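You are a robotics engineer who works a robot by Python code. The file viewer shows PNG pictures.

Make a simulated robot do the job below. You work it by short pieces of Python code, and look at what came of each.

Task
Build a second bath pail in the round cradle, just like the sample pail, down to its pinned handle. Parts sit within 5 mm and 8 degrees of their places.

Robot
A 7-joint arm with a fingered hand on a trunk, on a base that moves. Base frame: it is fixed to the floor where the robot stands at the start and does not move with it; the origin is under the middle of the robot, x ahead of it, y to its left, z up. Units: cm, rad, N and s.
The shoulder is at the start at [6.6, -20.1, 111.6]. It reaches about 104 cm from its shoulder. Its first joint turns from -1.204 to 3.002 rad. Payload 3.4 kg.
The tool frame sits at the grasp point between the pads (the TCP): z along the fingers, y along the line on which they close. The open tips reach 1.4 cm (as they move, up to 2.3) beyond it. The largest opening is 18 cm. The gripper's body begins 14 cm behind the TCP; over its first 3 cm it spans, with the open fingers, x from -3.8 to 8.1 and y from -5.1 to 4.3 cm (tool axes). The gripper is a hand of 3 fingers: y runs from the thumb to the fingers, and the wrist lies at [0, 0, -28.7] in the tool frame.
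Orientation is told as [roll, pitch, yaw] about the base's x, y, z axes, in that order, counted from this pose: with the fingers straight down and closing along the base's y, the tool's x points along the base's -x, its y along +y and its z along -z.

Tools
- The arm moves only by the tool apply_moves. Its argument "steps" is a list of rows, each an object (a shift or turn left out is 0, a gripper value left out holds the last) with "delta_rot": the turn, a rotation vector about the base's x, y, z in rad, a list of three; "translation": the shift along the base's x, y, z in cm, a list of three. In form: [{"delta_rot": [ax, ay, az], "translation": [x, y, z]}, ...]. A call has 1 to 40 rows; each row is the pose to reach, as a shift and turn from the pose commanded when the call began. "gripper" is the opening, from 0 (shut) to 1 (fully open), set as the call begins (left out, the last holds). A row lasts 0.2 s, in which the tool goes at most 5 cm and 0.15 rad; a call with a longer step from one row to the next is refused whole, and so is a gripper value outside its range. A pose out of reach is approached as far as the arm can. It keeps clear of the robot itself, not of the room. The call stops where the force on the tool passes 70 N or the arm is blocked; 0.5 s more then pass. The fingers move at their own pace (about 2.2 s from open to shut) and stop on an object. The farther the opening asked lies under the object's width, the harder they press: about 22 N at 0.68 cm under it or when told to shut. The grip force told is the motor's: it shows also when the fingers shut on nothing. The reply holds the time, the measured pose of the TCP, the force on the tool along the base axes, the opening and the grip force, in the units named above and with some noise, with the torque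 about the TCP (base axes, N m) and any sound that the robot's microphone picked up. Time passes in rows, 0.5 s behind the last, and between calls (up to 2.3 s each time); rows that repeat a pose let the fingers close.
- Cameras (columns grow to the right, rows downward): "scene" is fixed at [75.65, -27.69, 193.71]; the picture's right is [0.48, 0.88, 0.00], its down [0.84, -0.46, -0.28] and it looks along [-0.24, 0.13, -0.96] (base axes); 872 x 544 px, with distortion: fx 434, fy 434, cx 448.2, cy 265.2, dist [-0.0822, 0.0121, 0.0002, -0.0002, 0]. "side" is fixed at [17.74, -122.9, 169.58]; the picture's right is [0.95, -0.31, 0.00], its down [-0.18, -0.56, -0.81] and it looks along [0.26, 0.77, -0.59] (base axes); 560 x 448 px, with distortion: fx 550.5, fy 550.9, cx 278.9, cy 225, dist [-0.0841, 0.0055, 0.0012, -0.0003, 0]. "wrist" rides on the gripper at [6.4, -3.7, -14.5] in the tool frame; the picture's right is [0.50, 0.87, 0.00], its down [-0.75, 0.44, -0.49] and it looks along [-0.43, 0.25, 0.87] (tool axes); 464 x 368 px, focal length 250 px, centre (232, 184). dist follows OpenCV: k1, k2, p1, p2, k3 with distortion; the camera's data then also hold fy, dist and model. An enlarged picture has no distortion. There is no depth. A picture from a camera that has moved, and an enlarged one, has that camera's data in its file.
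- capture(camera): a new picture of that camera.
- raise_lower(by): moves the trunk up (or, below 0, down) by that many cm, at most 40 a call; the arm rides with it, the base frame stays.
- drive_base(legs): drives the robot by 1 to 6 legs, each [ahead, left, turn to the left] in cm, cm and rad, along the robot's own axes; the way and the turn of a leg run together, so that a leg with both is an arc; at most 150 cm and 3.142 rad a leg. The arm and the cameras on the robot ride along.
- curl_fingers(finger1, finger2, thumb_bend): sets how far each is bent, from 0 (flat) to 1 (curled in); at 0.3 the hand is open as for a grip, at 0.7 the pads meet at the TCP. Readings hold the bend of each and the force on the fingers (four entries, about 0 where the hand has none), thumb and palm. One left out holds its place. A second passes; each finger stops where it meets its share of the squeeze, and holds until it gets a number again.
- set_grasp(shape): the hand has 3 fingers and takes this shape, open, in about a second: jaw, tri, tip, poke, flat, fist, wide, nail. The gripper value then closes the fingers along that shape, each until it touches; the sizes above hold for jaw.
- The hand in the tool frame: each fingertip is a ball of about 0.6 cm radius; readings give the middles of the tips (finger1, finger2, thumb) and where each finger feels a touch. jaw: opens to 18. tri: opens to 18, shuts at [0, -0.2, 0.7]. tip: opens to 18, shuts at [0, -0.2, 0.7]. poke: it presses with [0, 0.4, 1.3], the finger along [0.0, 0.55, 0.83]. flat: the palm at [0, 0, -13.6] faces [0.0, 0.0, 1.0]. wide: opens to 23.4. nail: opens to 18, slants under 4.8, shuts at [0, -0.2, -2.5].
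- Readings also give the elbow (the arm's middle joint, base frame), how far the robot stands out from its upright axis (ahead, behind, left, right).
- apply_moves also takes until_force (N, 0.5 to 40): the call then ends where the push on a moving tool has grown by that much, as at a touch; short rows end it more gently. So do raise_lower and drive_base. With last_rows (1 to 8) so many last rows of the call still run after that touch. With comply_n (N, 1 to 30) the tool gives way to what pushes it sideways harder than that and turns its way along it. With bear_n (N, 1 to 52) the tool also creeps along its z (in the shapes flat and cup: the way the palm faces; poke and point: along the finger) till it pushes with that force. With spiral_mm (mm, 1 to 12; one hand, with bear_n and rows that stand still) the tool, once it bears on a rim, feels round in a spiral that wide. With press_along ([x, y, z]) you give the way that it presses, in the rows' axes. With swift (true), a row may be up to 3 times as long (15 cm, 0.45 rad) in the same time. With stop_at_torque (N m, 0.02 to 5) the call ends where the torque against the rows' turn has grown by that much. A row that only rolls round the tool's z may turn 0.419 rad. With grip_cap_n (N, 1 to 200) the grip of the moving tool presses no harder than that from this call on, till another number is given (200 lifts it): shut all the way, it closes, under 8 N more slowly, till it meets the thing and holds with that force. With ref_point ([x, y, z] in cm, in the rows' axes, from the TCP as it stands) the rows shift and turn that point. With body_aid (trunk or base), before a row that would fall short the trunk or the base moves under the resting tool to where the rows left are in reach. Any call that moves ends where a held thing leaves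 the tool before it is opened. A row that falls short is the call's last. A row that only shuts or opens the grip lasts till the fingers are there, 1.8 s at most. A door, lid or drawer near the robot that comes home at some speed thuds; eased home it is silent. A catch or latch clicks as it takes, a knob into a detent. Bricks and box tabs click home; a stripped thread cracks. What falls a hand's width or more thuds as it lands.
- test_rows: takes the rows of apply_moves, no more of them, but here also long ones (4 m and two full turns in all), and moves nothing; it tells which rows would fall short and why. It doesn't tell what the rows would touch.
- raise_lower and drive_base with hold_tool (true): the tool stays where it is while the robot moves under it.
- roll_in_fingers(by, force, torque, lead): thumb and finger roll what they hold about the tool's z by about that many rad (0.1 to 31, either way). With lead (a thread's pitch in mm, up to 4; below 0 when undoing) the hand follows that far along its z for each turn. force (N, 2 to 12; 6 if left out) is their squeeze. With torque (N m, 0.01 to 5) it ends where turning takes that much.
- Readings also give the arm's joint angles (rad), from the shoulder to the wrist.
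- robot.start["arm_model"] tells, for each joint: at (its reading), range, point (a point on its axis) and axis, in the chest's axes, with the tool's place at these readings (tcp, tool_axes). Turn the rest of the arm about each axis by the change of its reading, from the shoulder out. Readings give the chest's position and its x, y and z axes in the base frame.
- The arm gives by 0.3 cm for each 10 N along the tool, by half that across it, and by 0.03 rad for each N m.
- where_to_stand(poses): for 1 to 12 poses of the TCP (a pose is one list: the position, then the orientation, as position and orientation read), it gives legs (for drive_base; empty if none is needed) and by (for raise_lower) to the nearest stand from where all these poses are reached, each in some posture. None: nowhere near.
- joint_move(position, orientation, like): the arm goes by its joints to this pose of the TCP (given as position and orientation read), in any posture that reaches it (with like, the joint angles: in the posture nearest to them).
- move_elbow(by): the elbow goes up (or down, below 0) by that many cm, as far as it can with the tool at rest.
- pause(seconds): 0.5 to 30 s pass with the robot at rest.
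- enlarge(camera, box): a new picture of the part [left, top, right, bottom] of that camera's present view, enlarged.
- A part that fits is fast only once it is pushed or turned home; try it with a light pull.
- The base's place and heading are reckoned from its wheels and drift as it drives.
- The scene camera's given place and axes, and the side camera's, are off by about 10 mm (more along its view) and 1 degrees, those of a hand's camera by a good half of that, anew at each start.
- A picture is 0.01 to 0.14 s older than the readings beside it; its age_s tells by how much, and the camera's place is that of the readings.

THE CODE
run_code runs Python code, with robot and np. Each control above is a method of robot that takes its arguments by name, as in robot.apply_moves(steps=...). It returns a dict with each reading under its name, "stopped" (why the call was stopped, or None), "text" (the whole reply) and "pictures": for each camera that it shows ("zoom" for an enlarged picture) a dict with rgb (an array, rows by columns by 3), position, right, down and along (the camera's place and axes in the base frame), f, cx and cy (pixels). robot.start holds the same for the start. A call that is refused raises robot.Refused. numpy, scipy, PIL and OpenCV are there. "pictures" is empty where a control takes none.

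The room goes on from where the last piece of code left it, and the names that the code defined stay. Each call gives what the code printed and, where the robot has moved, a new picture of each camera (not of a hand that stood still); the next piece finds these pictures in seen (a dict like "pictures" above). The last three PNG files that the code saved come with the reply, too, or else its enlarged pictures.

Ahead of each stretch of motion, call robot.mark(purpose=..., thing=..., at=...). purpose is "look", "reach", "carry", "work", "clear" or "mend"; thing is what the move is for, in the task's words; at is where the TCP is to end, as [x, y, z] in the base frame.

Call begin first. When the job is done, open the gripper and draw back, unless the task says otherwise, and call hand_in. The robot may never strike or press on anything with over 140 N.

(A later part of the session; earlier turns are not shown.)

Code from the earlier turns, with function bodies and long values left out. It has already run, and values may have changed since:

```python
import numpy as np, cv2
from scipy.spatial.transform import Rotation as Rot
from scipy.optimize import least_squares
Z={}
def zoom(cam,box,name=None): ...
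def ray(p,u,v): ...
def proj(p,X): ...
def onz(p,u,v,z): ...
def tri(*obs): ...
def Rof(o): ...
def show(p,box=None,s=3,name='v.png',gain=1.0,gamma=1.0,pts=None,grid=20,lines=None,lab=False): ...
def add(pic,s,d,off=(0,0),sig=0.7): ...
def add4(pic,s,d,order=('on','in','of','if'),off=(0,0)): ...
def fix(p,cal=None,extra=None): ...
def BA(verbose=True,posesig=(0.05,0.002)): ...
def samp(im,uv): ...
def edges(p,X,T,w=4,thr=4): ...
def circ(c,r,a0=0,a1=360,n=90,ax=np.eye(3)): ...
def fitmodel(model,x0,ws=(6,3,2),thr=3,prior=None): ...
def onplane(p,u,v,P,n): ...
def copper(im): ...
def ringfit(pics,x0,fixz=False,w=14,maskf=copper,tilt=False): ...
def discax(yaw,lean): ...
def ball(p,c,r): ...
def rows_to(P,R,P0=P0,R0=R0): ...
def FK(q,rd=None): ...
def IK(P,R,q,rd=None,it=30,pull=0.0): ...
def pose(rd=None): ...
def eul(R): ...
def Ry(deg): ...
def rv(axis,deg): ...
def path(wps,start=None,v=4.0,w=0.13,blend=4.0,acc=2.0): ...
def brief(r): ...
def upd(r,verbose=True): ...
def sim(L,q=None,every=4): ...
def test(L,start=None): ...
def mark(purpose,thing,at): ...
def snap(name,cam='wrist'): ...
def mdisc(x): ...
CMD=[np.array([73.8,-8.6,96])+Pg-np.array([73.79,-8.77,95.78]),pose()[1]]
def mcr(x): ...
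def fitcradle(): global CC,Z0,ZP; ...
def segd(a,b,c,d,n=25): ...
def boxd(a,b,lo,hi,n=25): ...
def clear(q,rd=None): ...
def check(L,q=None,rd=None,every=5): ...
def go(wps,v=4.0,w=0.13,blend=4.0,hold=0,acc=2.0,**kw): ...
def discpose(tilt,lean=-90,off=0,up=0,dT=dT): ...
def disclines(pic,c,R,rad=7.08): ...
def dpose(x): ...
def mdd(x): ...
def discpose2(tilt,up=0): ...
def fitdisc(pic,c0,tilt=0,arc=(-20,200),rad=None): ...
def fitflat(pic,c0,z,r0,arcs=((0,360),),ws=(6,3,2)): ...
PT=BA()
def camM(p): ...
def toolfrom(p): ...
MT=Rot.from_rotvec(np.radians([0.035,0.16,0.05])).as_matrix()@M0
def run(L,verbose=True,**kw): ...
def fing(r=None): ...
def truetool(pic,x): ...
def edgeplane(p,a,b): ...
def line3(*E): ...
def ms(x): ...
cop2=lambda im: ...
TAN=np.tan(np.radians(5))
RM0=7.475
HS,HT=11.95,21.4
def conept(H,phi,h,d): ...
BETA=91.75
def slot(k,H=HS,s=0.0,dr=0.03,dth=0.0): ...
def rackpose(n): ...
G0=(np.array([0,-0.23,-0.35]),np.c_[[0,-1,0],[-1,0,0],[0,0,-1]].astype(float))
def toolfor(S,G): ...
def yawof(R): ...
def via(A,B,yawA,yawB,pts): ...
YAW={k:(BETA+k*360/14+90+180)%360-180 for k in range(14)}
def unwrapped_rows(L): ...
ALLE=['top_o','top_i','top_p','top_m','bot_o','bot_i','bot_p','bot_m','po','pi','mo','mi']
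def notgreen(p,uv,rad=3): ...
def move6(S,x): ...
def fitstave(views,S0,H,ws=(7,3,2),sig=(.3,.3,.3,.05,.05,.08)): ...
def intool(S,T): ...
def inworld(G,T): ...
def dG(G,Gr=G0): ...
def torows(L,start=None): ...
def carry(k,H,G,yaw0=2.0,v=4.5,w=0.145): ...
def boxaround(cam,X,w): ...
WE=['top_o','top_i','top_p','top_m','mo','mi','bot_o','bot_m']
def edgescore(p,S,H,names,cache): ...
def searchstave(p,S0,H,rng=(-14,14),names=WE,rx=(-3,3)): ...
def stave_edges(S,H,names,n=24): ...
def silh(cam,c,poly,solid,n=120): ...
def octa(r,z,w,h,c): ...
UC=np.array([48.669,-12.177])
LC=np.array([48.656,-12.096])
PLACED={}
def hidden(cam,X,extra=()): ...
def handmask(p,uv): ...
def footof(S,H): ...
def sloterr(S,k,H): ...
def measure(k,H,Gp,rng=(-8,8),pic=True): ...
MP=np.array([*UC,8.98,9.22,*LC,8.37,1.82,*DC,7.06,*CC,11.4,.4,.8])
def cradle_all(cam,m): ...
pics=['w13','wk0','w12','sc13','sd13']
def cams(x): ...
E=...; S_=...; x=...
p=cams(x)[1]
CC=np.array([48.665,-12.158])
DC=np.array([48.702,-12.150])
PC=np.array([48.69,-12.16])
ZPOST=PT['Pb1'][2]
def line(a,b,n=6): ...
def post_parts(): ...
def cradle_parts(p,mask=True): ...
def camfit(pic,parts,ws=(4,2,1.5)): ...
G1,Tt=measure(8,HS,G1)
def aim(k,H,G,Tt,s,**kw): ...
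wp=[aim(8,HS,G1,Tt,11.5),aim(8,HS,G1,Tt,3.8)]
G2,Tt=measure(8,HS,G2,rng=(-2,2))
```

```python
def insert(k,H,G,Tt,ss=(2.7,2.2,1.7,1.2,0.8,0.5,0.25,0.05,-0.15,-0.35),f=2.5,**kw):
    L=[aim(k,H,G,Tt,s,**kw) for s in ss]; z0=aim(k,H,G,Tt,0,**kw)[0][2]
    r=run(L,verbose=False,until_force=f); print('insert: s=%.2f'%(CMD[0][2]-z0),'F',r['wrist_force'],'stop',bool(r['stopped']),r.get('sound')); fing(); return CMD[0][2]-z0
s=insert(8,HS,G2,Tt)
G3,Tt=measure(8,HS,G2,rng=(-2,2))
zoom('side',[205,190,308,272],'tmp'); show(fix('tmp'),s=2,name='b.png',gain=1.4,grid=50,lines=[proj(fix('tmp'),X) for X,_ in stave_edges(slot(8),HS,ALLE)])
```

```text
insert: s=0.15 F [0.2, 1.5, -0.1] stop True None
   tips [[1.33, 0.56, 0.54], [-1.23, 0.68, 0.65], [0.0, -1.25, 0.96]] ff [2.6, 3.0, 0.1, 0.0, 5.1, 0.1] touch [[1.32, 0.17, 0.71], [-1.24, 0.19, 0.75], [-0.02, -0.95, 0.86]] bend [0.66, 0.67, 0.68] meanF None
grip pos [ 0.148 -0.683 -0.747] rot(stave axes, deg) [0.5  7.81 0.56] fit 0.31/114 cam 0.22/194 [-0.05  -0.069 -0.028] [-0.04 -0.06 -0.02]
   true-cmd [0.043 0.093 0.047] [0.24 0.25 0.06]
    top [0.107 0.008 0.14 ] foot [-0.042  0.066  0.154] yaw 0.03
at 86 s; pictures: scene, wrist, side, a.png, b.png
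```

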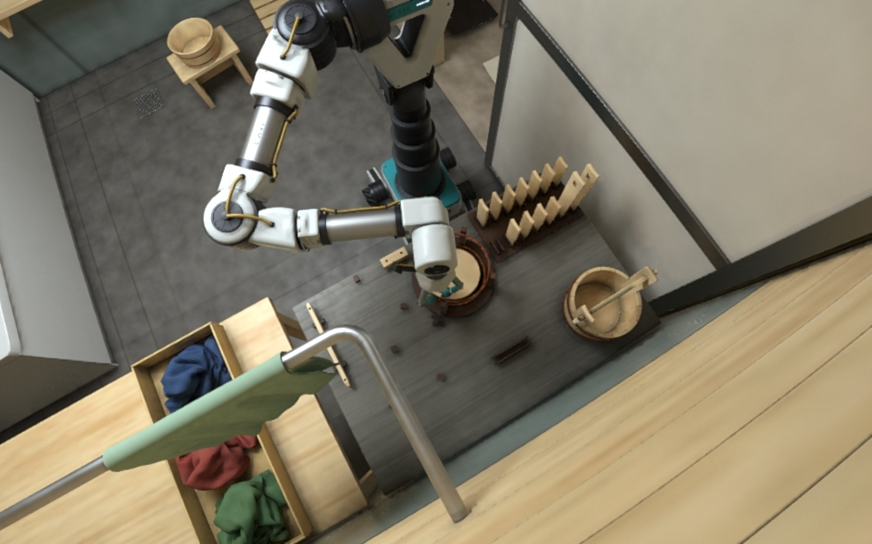

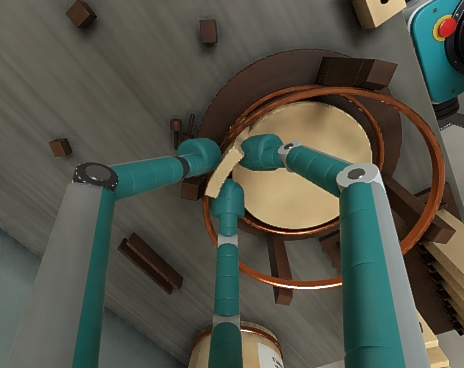

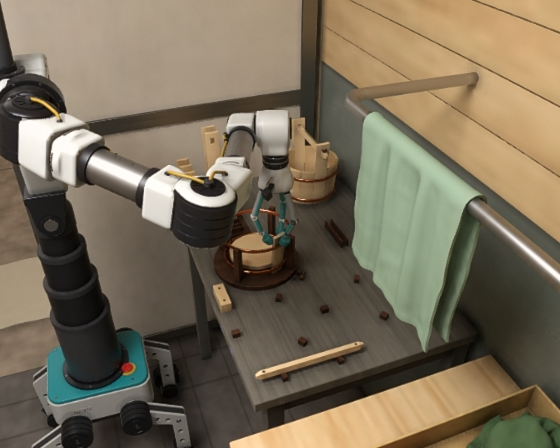

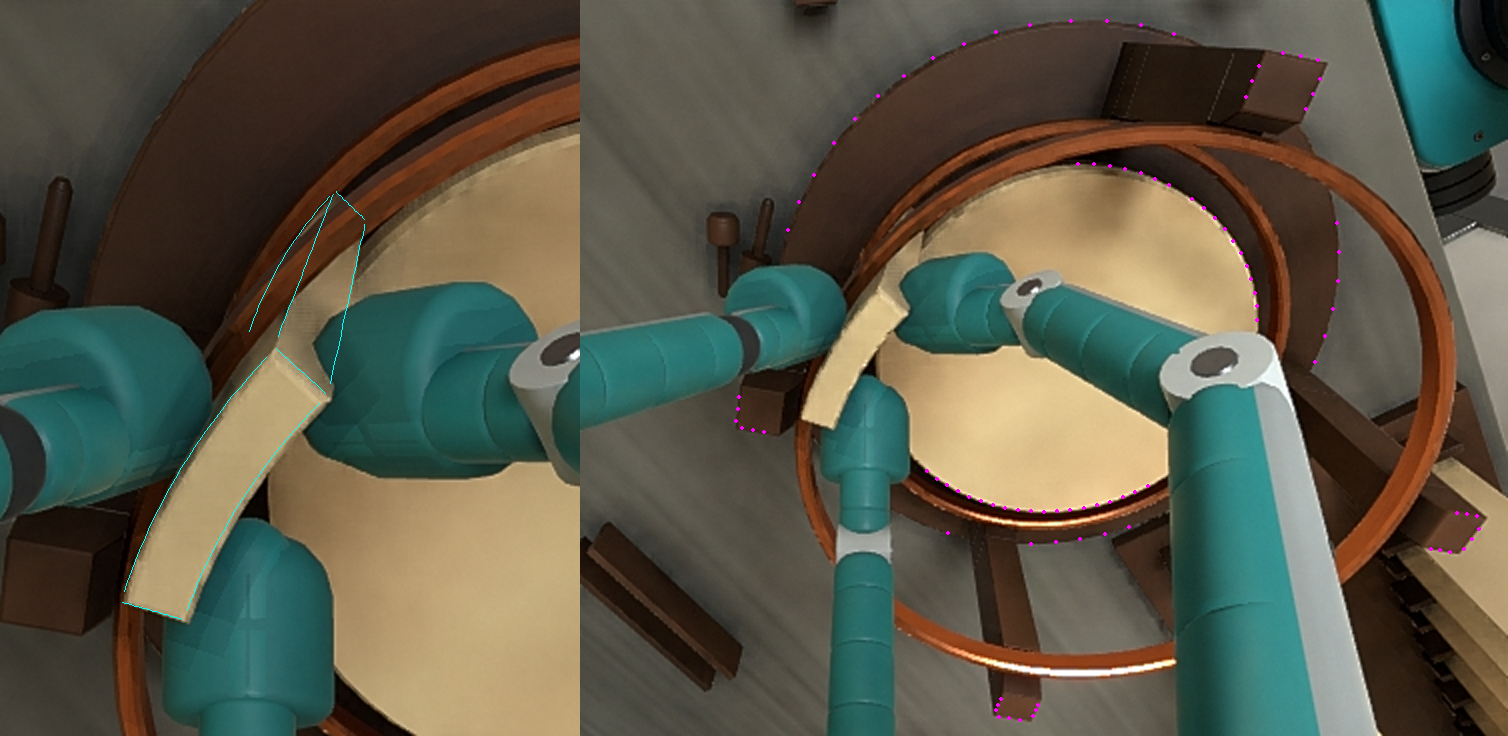

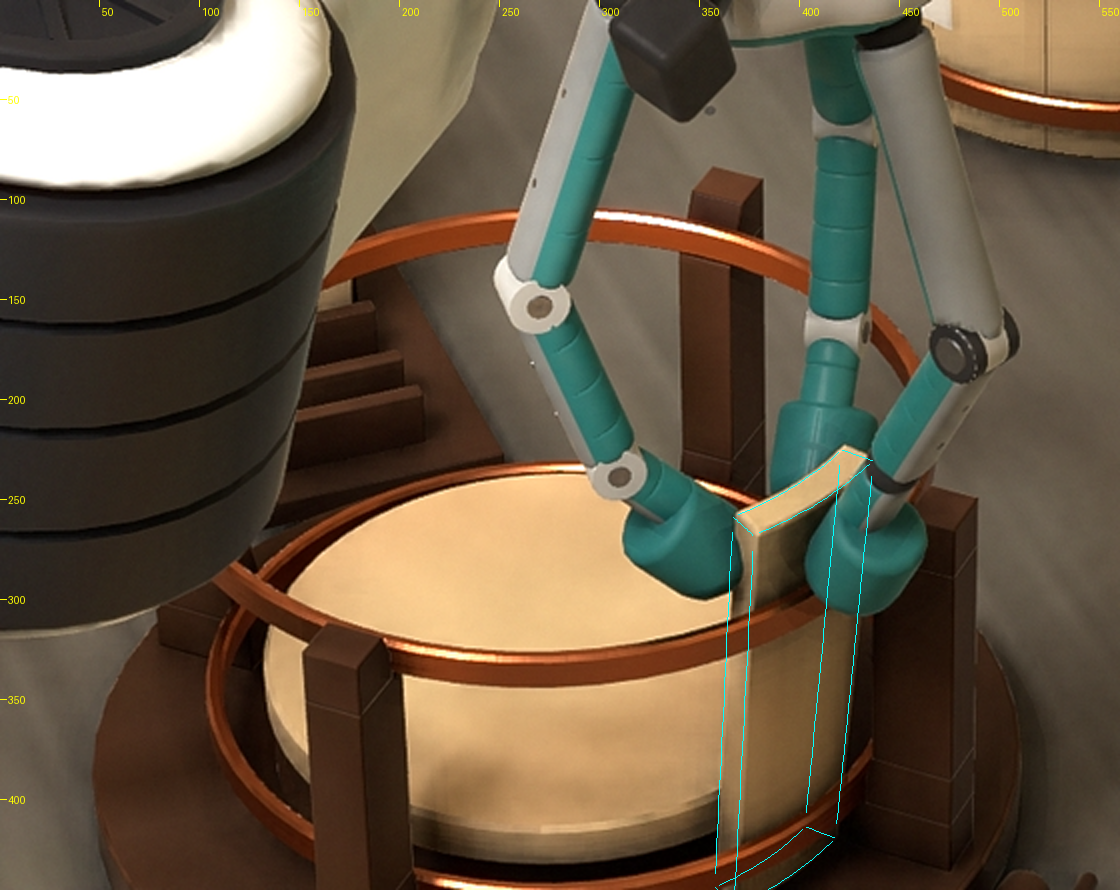

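```python
OPEN=3.6/23.4
GP=(np.array([0,-0.36,0.05]),G0[1])   # aim at the rack
def letgo(k,H):
    mark('clear','stave',CMD[0]+[0,0,3.5]); P,R=CMD[0].copy(),CMD[1].copy()
    L=[(P,R),(P+[0,0,0.15],R),(P+[0,0,1.2],R),(P+[0,0,3.0],R)]
    r=run(L,verbose=False,gripper=OPEN); PLACED[k]=H
    if r['stopped'] or r.get('sound'): print(r['text'])
POSE={}
def survey(ks=None,pic=True):
    zoom('scene',[380,222,525,312],'sv'); p=fix('sv'); out=[]
    for k in (ks or sorted(PLACED)):
        H=PLACED[k]; S0=POSE.get(k,slot(k,H,dr=0.1))
        S,e,n=fitstave([(p,['top_o','top_i'],1)],S0,H,ws=(4,2),sig=(.3,.01,.005,.0005,.0005,.02)) if False else fittop(p,k,H)
        out.append(S); print('  k',k,sloterr(S,k,H).split('foot')[0],'%.2f/%d'%(e,n))
    if pic: show(p,[170,10,720,500],s=2,name='b.png',grid=0,lines=[proj(p,X) for S,k in zip(out,ks or sorted(PLACED)) for X,_ in stave_edges(S,PLACED[k],['top_o','top_i','top_p','top_m'])])
    return out
def fittop(p,k,H):
    return fitstave([(p,['top_o','top_i','top_p','top_m'],1)],slot(k,H,s=0.05,dr=0.1),H,ws=(4,2),sig=(.3,.3,.003,.0005,.0005,.03))
def fetch(n,yawfrom,name='short stave'):
    Pg,Rg=toolfor(rackpose(n),GP); mark('reach',name,Pg); A=CMD[0].copy(); z=max(Pg[2]+4.5,93.5)
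    up=np.r_[A[:2],max(z,A[2])]; end=np.r_[Pg[:2],z]
    wp=via(CMD[1],Rg,yawfrom,2.0,[(up+(end-up)*f,g) for f,g in ((.1,.12),(.35,.42),(.6,.72),(.85,1.0))])+[(end-[0,0,1.2],Rg),(Pg+[0,0,1.5],Rg,2.5),(Pg,Rg,1.2)]
    r=run(path(wp,start=tuple(CMD),v=4.5,w=0.145,blend=2.5),verbose=False,grip_cap_n=10)
    if r['stopped'] or np.linalg.norm(r['wrist_force'])>3: print('!!',r['text']); return None
    r=upd(robot.curl_fingers(finger1=0.665,finger2=0.665,thumb_bend=0.72),False); fing()
    ff=r['finger forces']; return ff[4]>3 and min(ff[:2])>1
letgo(8,HS)
print(fetch('B1',YAW[8]))
survey()
zoom('wrist',[170,90,290,220],'wb'); p=fix('wb'); T=toolfrom(Z['wb'])
S,e,n=fitstave([(p,WE,1)],inworld(GP,T),HS,ws=(9,4,2)); G=intool(S,T); print(e,n,dG(G))
show(p,s=1.5,name='a.png',lines=[proj(p,X) for X,T_ in stave_edges(S,HS,WE)],grid=0,gain=1.2)
```

```text
tips [[1.29, 0.79, 0.65], [-1.36, 0.7, 0.77], [0.04, -1.25, 0.85]] ff [2.2, 2.5, 0.1, 0.1, 4.9, 0.0] touch [[1.29, 0.33, 0.65], [-1.37, 0.31, 0.7], [0.05, -0.72, 0.73]] bend [0.66, 0.66, 0.68] meanF [0.01, -0.22, 0.44]
True
  k 8 top [0.162 0.035 0.045]  0.52/88
0.3092343545268623 112 pos [ 0.203 -0.292  0.108] rot(stave axes, deg) [-0.38  0.54 -0.79]
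at 92 s; pictures: scene, wrist, side, b.png, a.png
```

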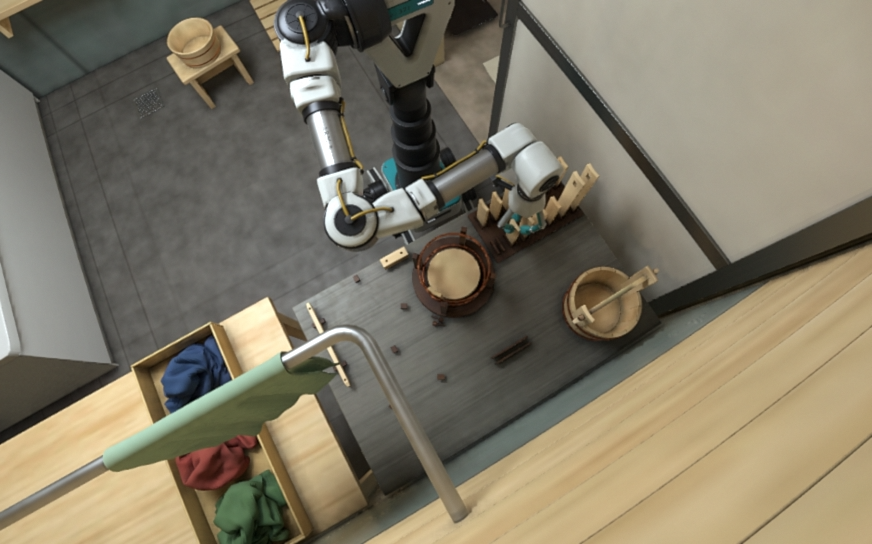

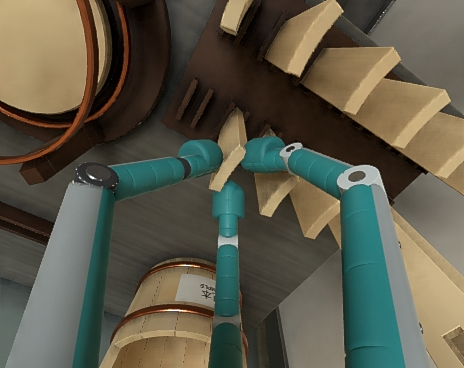

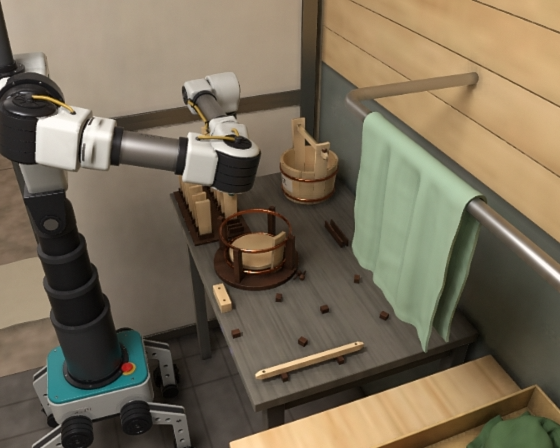

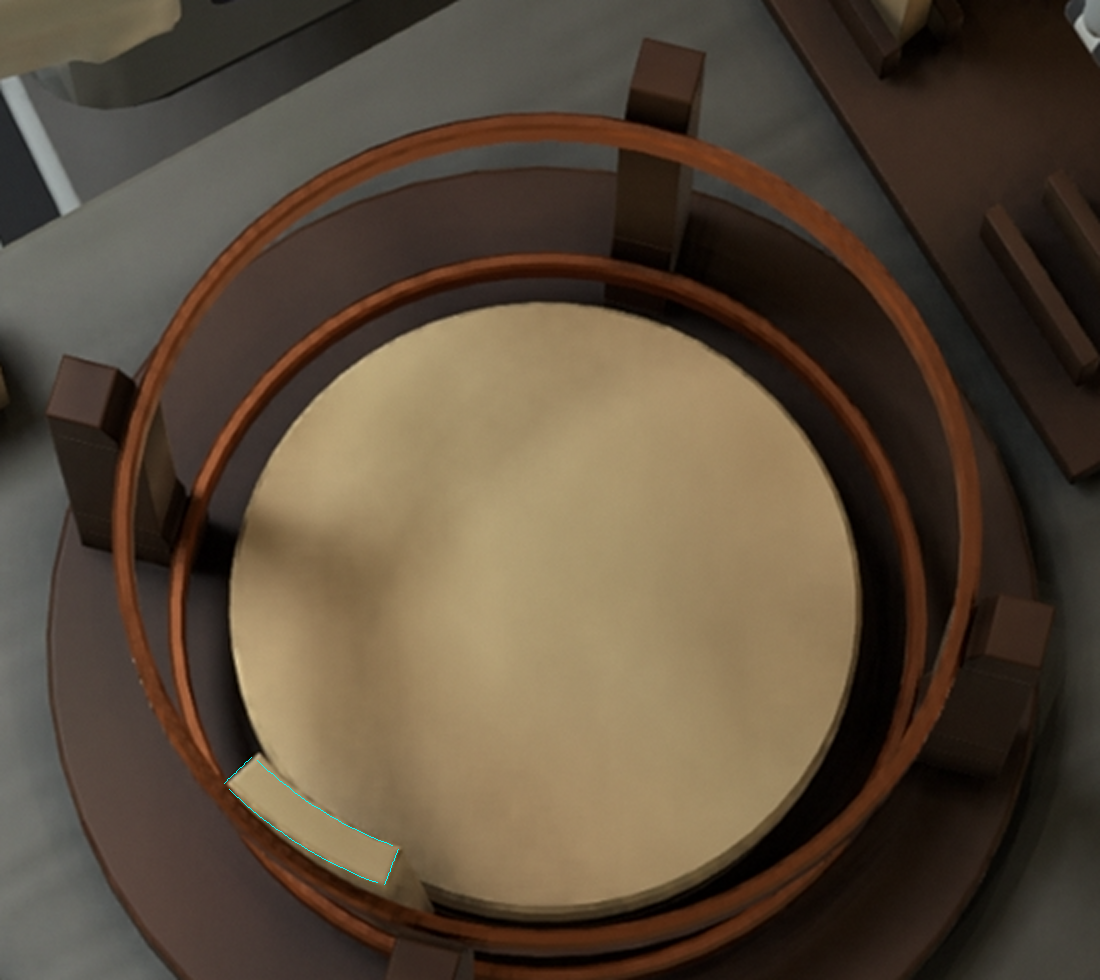

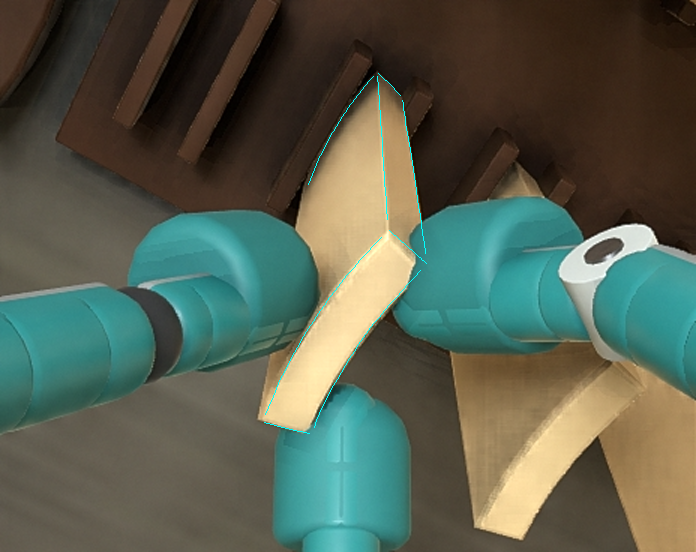

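```python
def Gpred(piv=7.0,pos=(0.12,-0.48,0.0)): return (np.array(pos,float),G0[1]@rv([0,1,0],piv))
def bring(k,H,Gp,name='short stave'):
    mark('carry',name,toolfor(slot(k,H),Gp)[0])
    L=carry(k,H,Gp); r=run(L,verbose=False); fing()
    if r['stopped']: print('!!',r['text'])
    return measure(k,H,Gp)
G,Tt=bring(9,HS,Gpred(pos=(0.2,-0.45,0.08)))
```

```text
tips [[1.27, 0.61, 0.73], [-1.28, 0.61, 0.59], [0.01, -1.35, 0.74]] ff [2.7, 2.6, 0.0, 0.0, 5.6, 0.0] touch [[1.31, 0.09, 0.68], [-1.34, 0.12, 0.73], [0.02, -0.87, 0.83]] bend [0.67, 0.67, 0.68] meanF None
grip pos [ 0.229 -0.551  0.151] rot(stave axes, deg) [ 0.92  5.85 -0.43] fit 0.28/139 cam 0.23/157 [ 0.017 -0.081  0.103] [-0.05  0.04  0.02]
   true-cmd [ 0.085 -0.249  0.078] [0.08 0.14 0.05]
    top [ 1.119 -0.177 12.809] foot [ 1.325  0.015 12.795] yaw -0.33
at 95 s; pictures: scene, wrist, side, a.png
```

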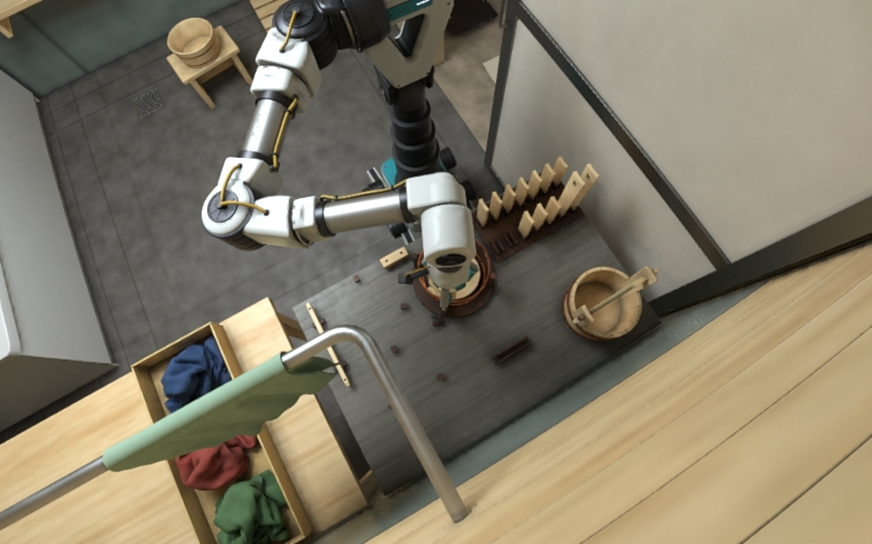

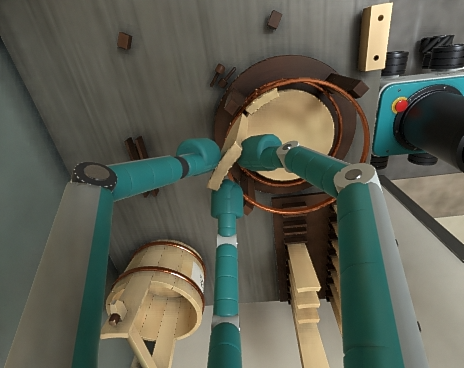

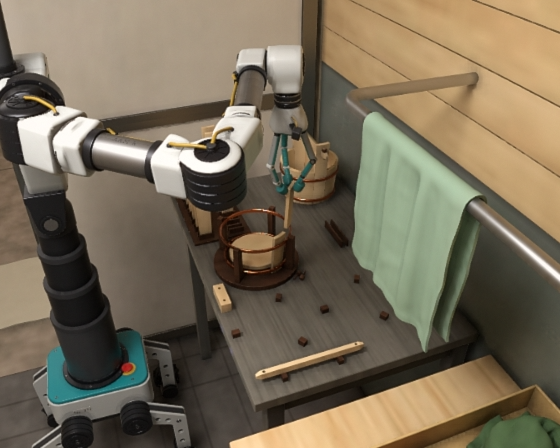

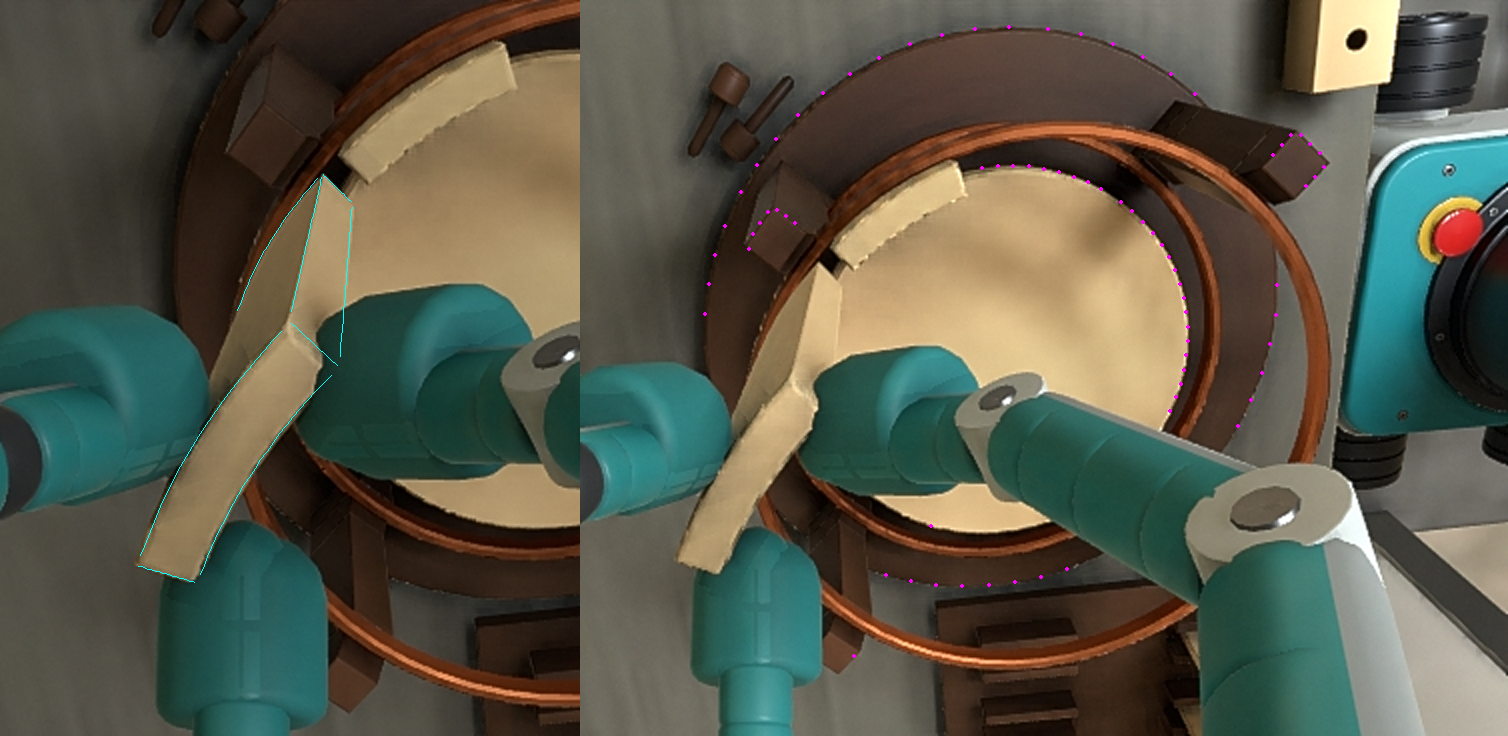

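```python
ED=[np.array([-0.02,0.08,0.13]),np.radians([0.1,0.15,0.08])]
def assumed(frac,Tt):
    e=(1-frac)*(Tt[0]-CMD[0])+frac*ED[0]; rr=(1-frac)*Rot.from_matrix(Tt[1]@CMD[1].T).as_rotvec()+frac*ED[1]
    return CMD[0]+e,Rot.from_rotvec(rr).as_matrix()@CMD[1]
def lower(k,H,G,Tt,dth=0.0,send=3.4):
    L=[aim(k,H,G,assumed(f,Tt),s,dth=dth) for s,f in ((12.65,.3),(12.4,.5),(12.0,.7),(11.5,.9))]+[aim(k,H,G,assumed(1,Tt),s,dth=dth) for s in np.linspace(11,send+.2,16)]+[aim(k,H,G,assumed(1,Tt),send,dth=dth)]
    r=run(L,verbose=False,until_force=3)
    if r['stopped']: print('!! lower stopped',r['wrist_force'],CMD[0][2]-L[-1][0][2]+send)
    G2,T2=measure(k,H,G,rng=(-3,3)); 
    if not r['stopped']: ED[0]=0.7*ED[0]+0.3*(T2[0]-CMD[0]); ED[1]=0.7*ED[1]+0.3*Rot.from_matrix(T2[1]@CMD[1].T).as_rotvec()
    return G2,T2,not r['stopped']
def errs(S,k,H):
    Rz=rv([0,0,1],BETA+k*360/14); o=[]
    for X,h0 in ((S[0],H),(footof(S,H),0)):
        d=Rz.T@(X-np.r_[PC,Z0]); o.append(np.array([d[0]-RM0-TAN*h0,d[1],d[2]-h0]))
    return o
def home(k,H,G,Tt,**kw):
    top,foot=errs(inworld(G,Tt),k,H)
    if abs(foot[0]-0.23)>0.3 or abs(foot[1])>0.4: print('!! too far off',top,foot); return None
    return insert(k,H,G,Tt,ss=(3.25,3.05,2.7,2.2,1.7,1.2,0.8,0.5,0.25,0.05,-0.15,-0.35),**kw)
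G2,T2,ok=lower(9,HS,G,Tt,dth=0.6)
if ok: s=home(9,HS,G2,T2)
```

```text
grip pos [ 0.094 -0.513  0.335] rot(stave axes, deg) [-1.09  8.45  0.44] fit 0.52/97 cam 0.22/185 [-0.018 -0.035 -0.014] [-0.02 -0.04 -0.08]
   true-cmd [0.018 0.086 0.226] [-0.01  0.2   0.01]
    top [0.223 0.249 3.31 ] foot [-0.305 -0.227  3.377] yaw 1.26
!! too far off [0.223 0.249 3.31 ] [-0.305 -0.227  3.377]
at 99 s; pictures: scene, wrist, side, a.png
```

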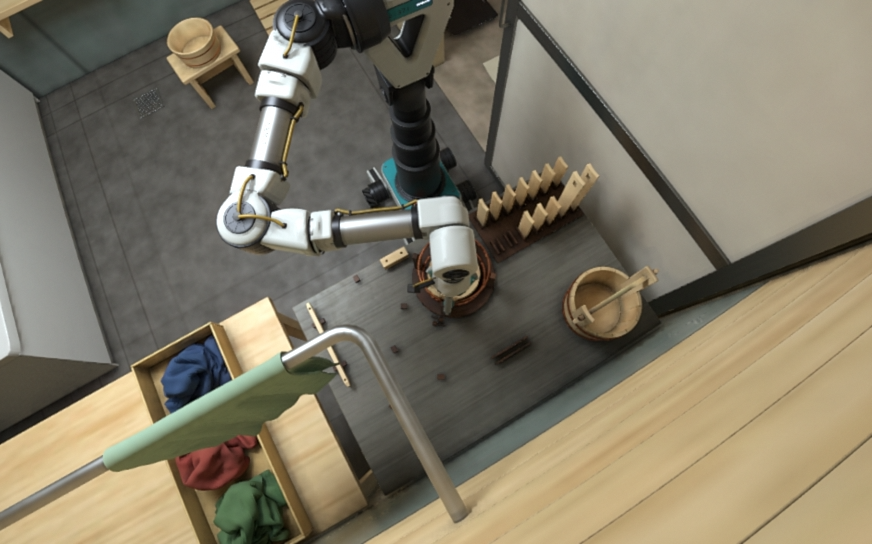

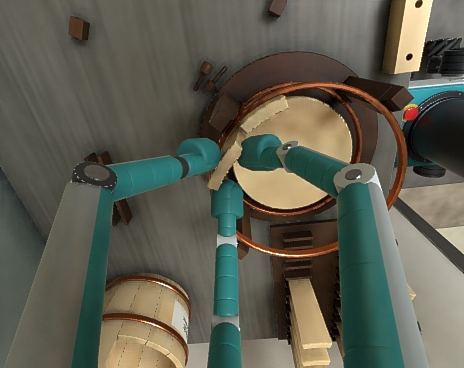

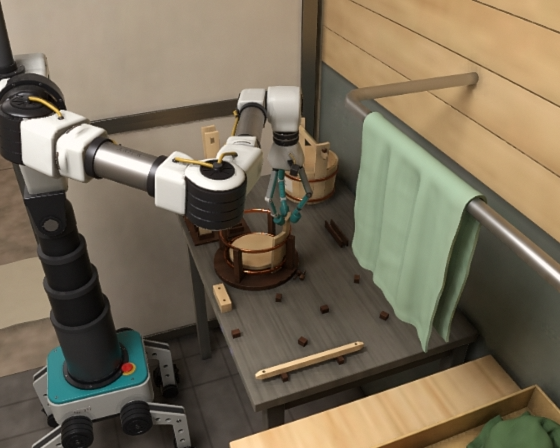

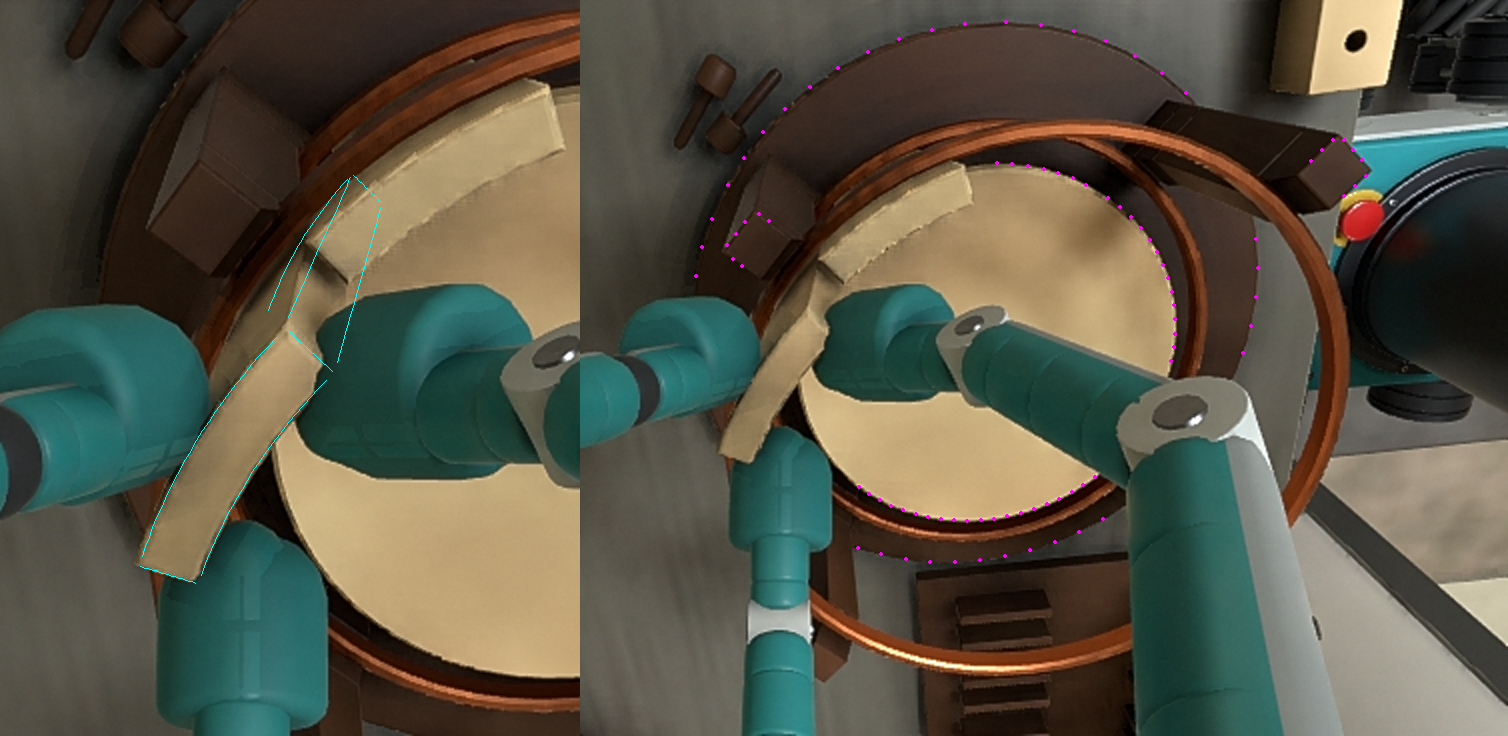

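```python
def pivot(G,deg):
    piv=np.array([0,0,-0.8]); Rr=rv([0,1,0],deg); return G[0]+G[1]@(piv-Rr@piv),G[1]@Rr
G2=pivot(G,0.3); S=inworld(G2,T2); print(sloterr(S,9,HS))
zoom('side',[225,190,318,264],'tmp'); show(fix('tmp'),s=2.3,name='b.png',gain=1.4,grid=50,lines=[proj(fix('tmp'),X) for X,_ in stave_edges(S,HS,['mo','mi','pi','top_o','top_i','bot_i','bot_m'])])
p=fix('ws'); show(p,[90,60,380,330],s=3,name='a.png',gain=1.3,grid=0,lines=[proj(p,X) for X,_ in stave_edges(inworld(G2,toolfrom(Z['ws'])),HS,WE)])
```

```text
top [0.264 0.118 3.496] foot [0.207 0.082 3.501] yaw 0.52
at 99 s; pictures: b.png, a.png
```

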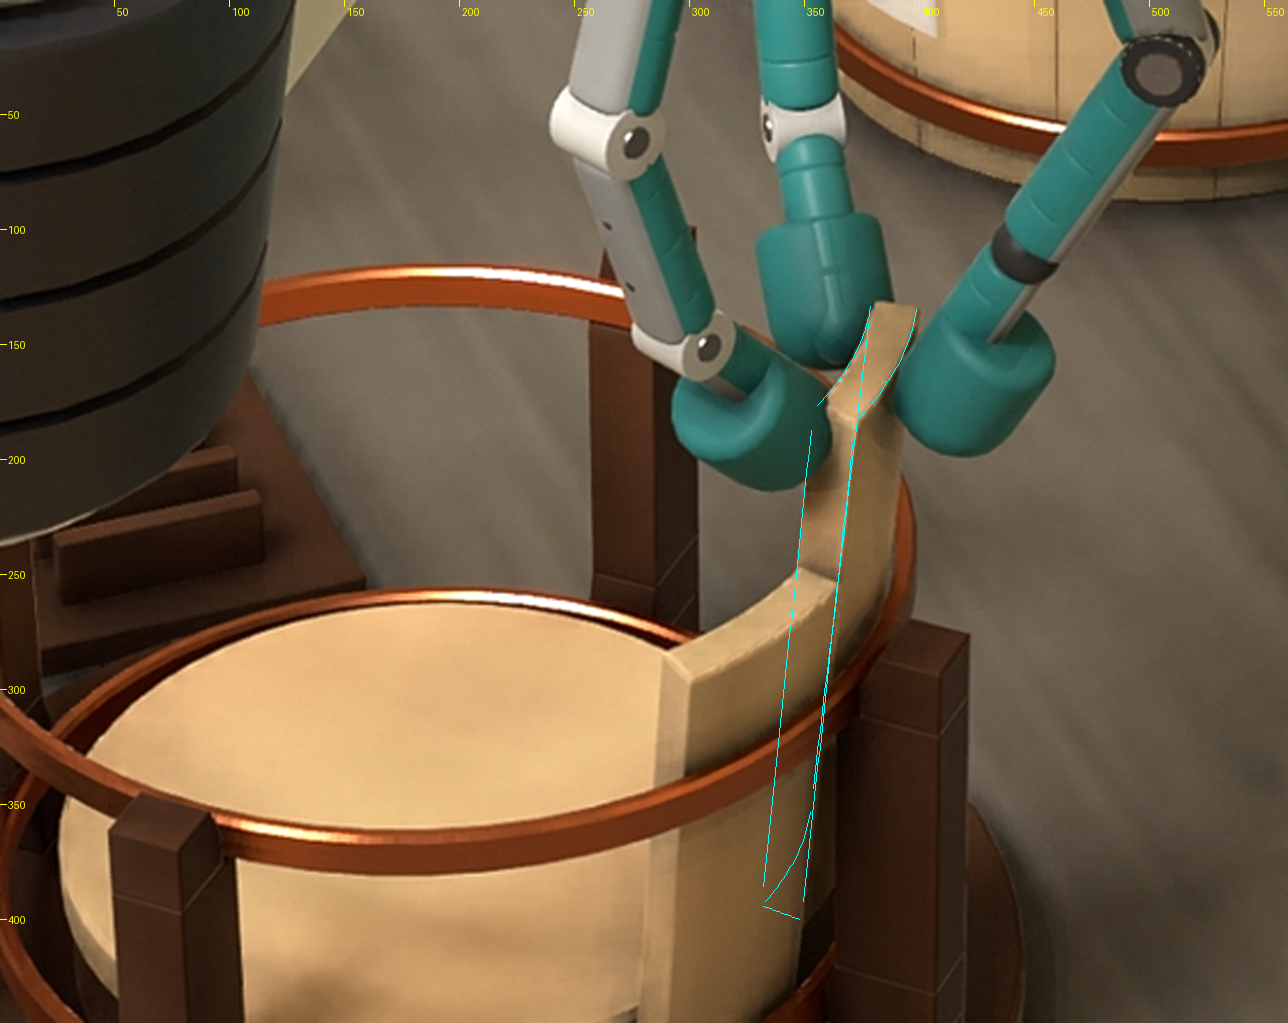

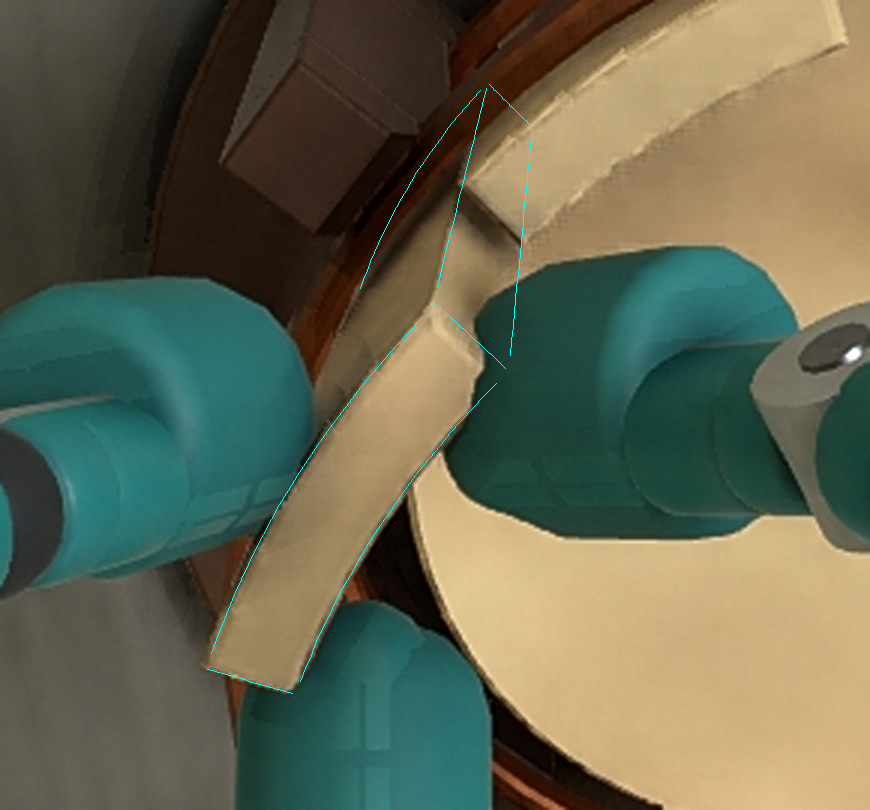

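```python
def locate(pic=False):
    uv=proj(fix(dict(robot.capture(camera='wrist')['pictures']['wrist'],cam='wrist')),np.r_[circ([*CC,Z0],11.4)[0],circ([*CC,Z0+10],11)[0]])
    box=[int(max(0,uv[:,0].min()-6)),int(max(0,uv[:,1].min()-6)),int(min(464,uv[:,0].max()+6)),int(min(368,uv[:,1].max()+6))]
    zoom('wrist',box,'wk'); parts=cradle_parts(fix('wk'))
    x,e2=camfit('wk',parts,ws=(3.5,2,1.5)); Tt=truetool('wk',x)
    print('   true-cmd',Tt[0]-CMD[0],np.degrees(Rot.from_matrix(Tt[1]@CMD[1].T).as_rotvec()).round(2),'cam %.2f/%d'%(e2,sum(len(a) for a,b in parts)))
    if pic:
        q=fix('wk',None,x); show(q,s=2,name='c.png',grid=0,gain=1.3,pts=np.concatenate([proj(q,X) for X,_ in parts])[::2])
    return Tt
s=home(9,HS,G2,T2)
T3=locate(); print(sloterr(inworld(G2,T3),9,HS))
if s is not None and s<0.45:
    letgo(9,HS); print(fetch('B2',YAW[9])); survey()
```

```text
insert: s=0.30 F [-0.7, 1.0, 0.5] stop True None
   tips [[1.27, 0.61, 0.73], [-1.28, 0.61, 0.59], [0.01, -1.35, 0.74]] ff [3.1, 3.0, 0.1, 0.0, 5.4, 0.0] touch [[1.34, 0.13, 0.85], [-1.29, 0.09, 0.7], [-0.04, -0.9, 0.83]] bend [0.67, 0.67, 0.68] meanF None
   true-cmd [-0.002  0.004  0.01 ] [-0.06  0.12 -0.  ] cam 0.21/164
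top [ 0.081 -0.077  0.088] foot [ 0.102 -0.075  0.086] yaw -0.01
   tips [[1.39, 1.02, 0.72], [-1.38, 0.93, 0.81], [0.04, -0.87, 0.72]] ff [3.8, 4.0, 0.0, 0.0, 8.0, 0.0] touch [[1.4, 0.53, 0.69], [-1.44, 0.53, 0.62], [0.02, -0.44, 0.78]] bend [0.65, 0.65, 0.69] meanF [-0.28, 0.2, -0.09]
True
  k 8 top [0.133 0.004 0.047]  0.49/93
  k 9 top [ 0.117 -0.068  0.049]  0.47/87
at 108 s; pictures: scene, wrist, side, b.png
```

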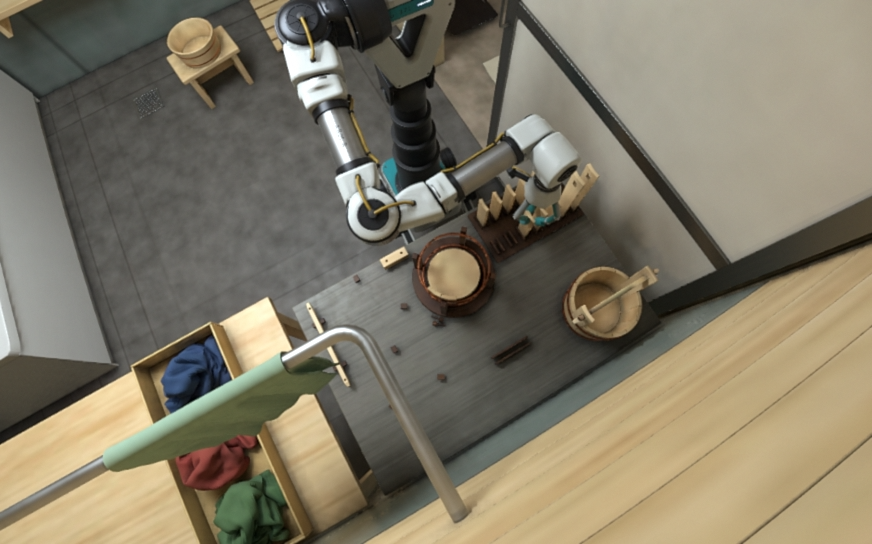

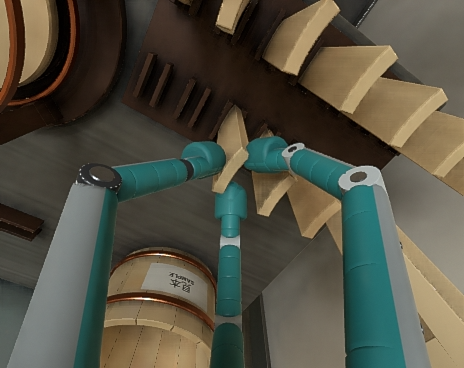

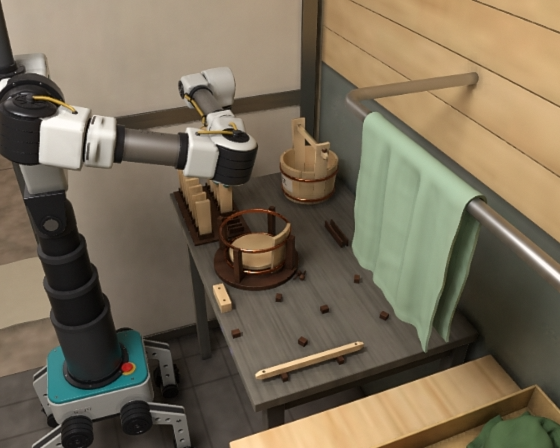

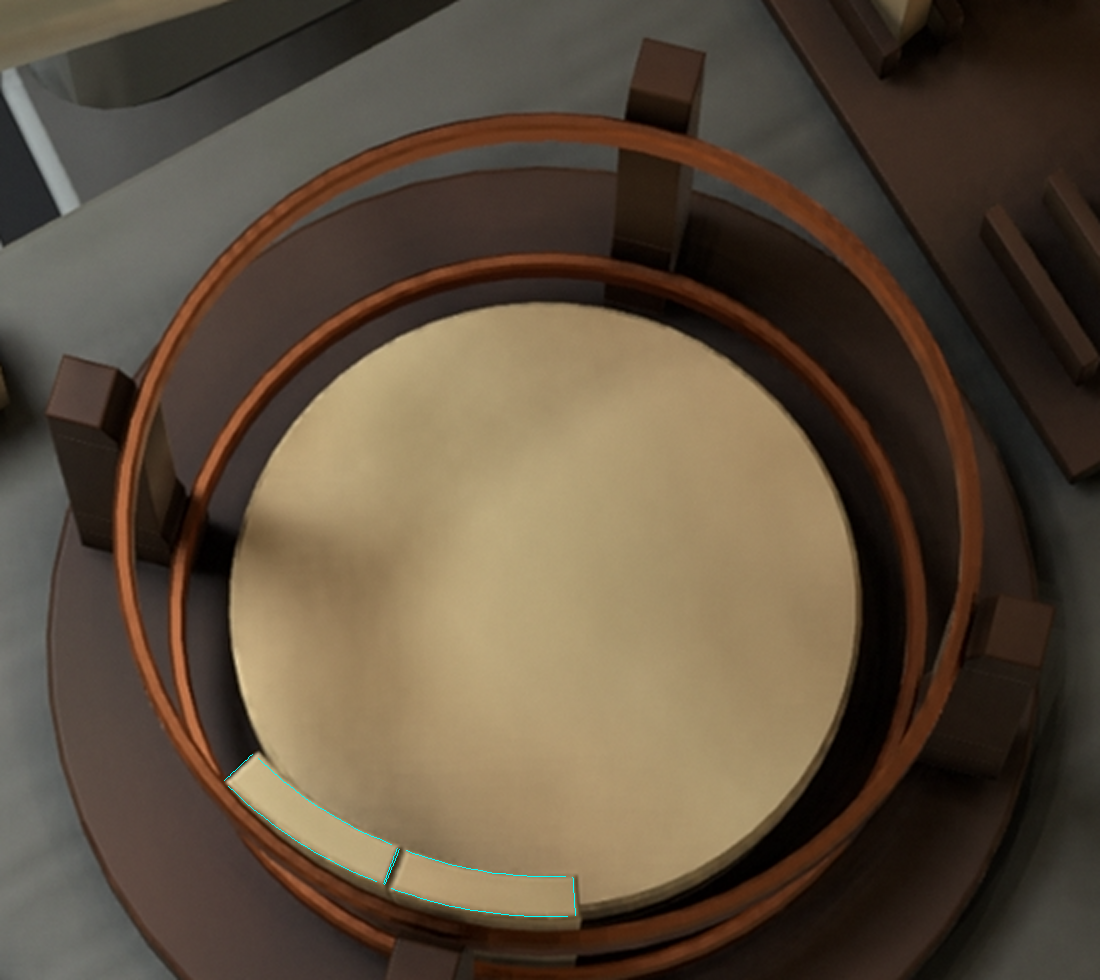

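```python
def lower(k,H,G,Tt,dth=0.0,send=3.4):
    G2=pivot(G,0.3)
    L=[aim(k,H,G2,assumed(f,Tt),s,dth=dth) for s,f in ((12.65,.3),(12.4,.5),(12.0,.7),(11.5,.9))]+[aim(k,H,G2,assumed(1,Tt),s,dth=dth) for s in np.linspace(11,send+.2,16)]+[aim(k,H,G2,assumed(1,Tt),send,dth=dth)]
    r=run(L,verbose=False,until_force=3)
    if r['stopped']: print('!! lower stopped',r['wrist_force'],CMD[0][2]-L[-1][0][2]+send)
    T2=locate(); print('   low:',sloterr(inworld(G2,T2),k,H))
    if not r['stopped']: ED[0]=0.7*ED[0]+0.3*(T2[0]-CMD[0]); ED[1]=0.7*ED[1]+0.3*Rot.from_matrix(T2[1]@CMD[1].T).as_rotvec()
    return G2,T2,not r['stopped']
def finish(k,H,G2):
    T3=locate(); S=inworld(G2,T3); print('   home:',sloterr(S,k,H)); CMD[0][2]=T3[0][2]-0.05
    return errs(S,k,H)[0][2]<0.3
def sane(G): 
    a=np.degrees(Rot.from_matrix(G0[1].T@G[1]).as_rotvec()); return abs(a[0])<2.5 and 2<a[1]<11 and abs(a[2])<3
G,Tt=bring(10,HS,Gpred(6.3,(0.2,-0.45,0.1)))
```

```text
tips [[1.31, 0.93, 0.71], [-1.33, 0.81, 0.6], [0.03, -1.06, 0.84]] ff [4.5, 4.5, 0.1, 0.0, 9.0, 0.1] touch [[1.42, 0.45, 0.73], [-1.35, 0.41, 0.66], [-0.02, -0.62, 0.77]] bend [0.66, 0.66, 0.69] meanF None
grip pos [-0.058 -0.133  0.454] rot(stave axes, deg) [-0.7   1.66 -1.73] fit 0.24/138 cam 0.24/171 [ 0.02  -0.014 -0.033] [-0.    0.09  0.11]
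   true-cmd [0.073 0.188 0.139] [0.09 0.04 0.04]
    top [ 0.523  0.457 12.578] foot [ 1.48   0.331 12.534] yaw -1.72
at 112 s; pictures: scene, wrist, side, a.png
```

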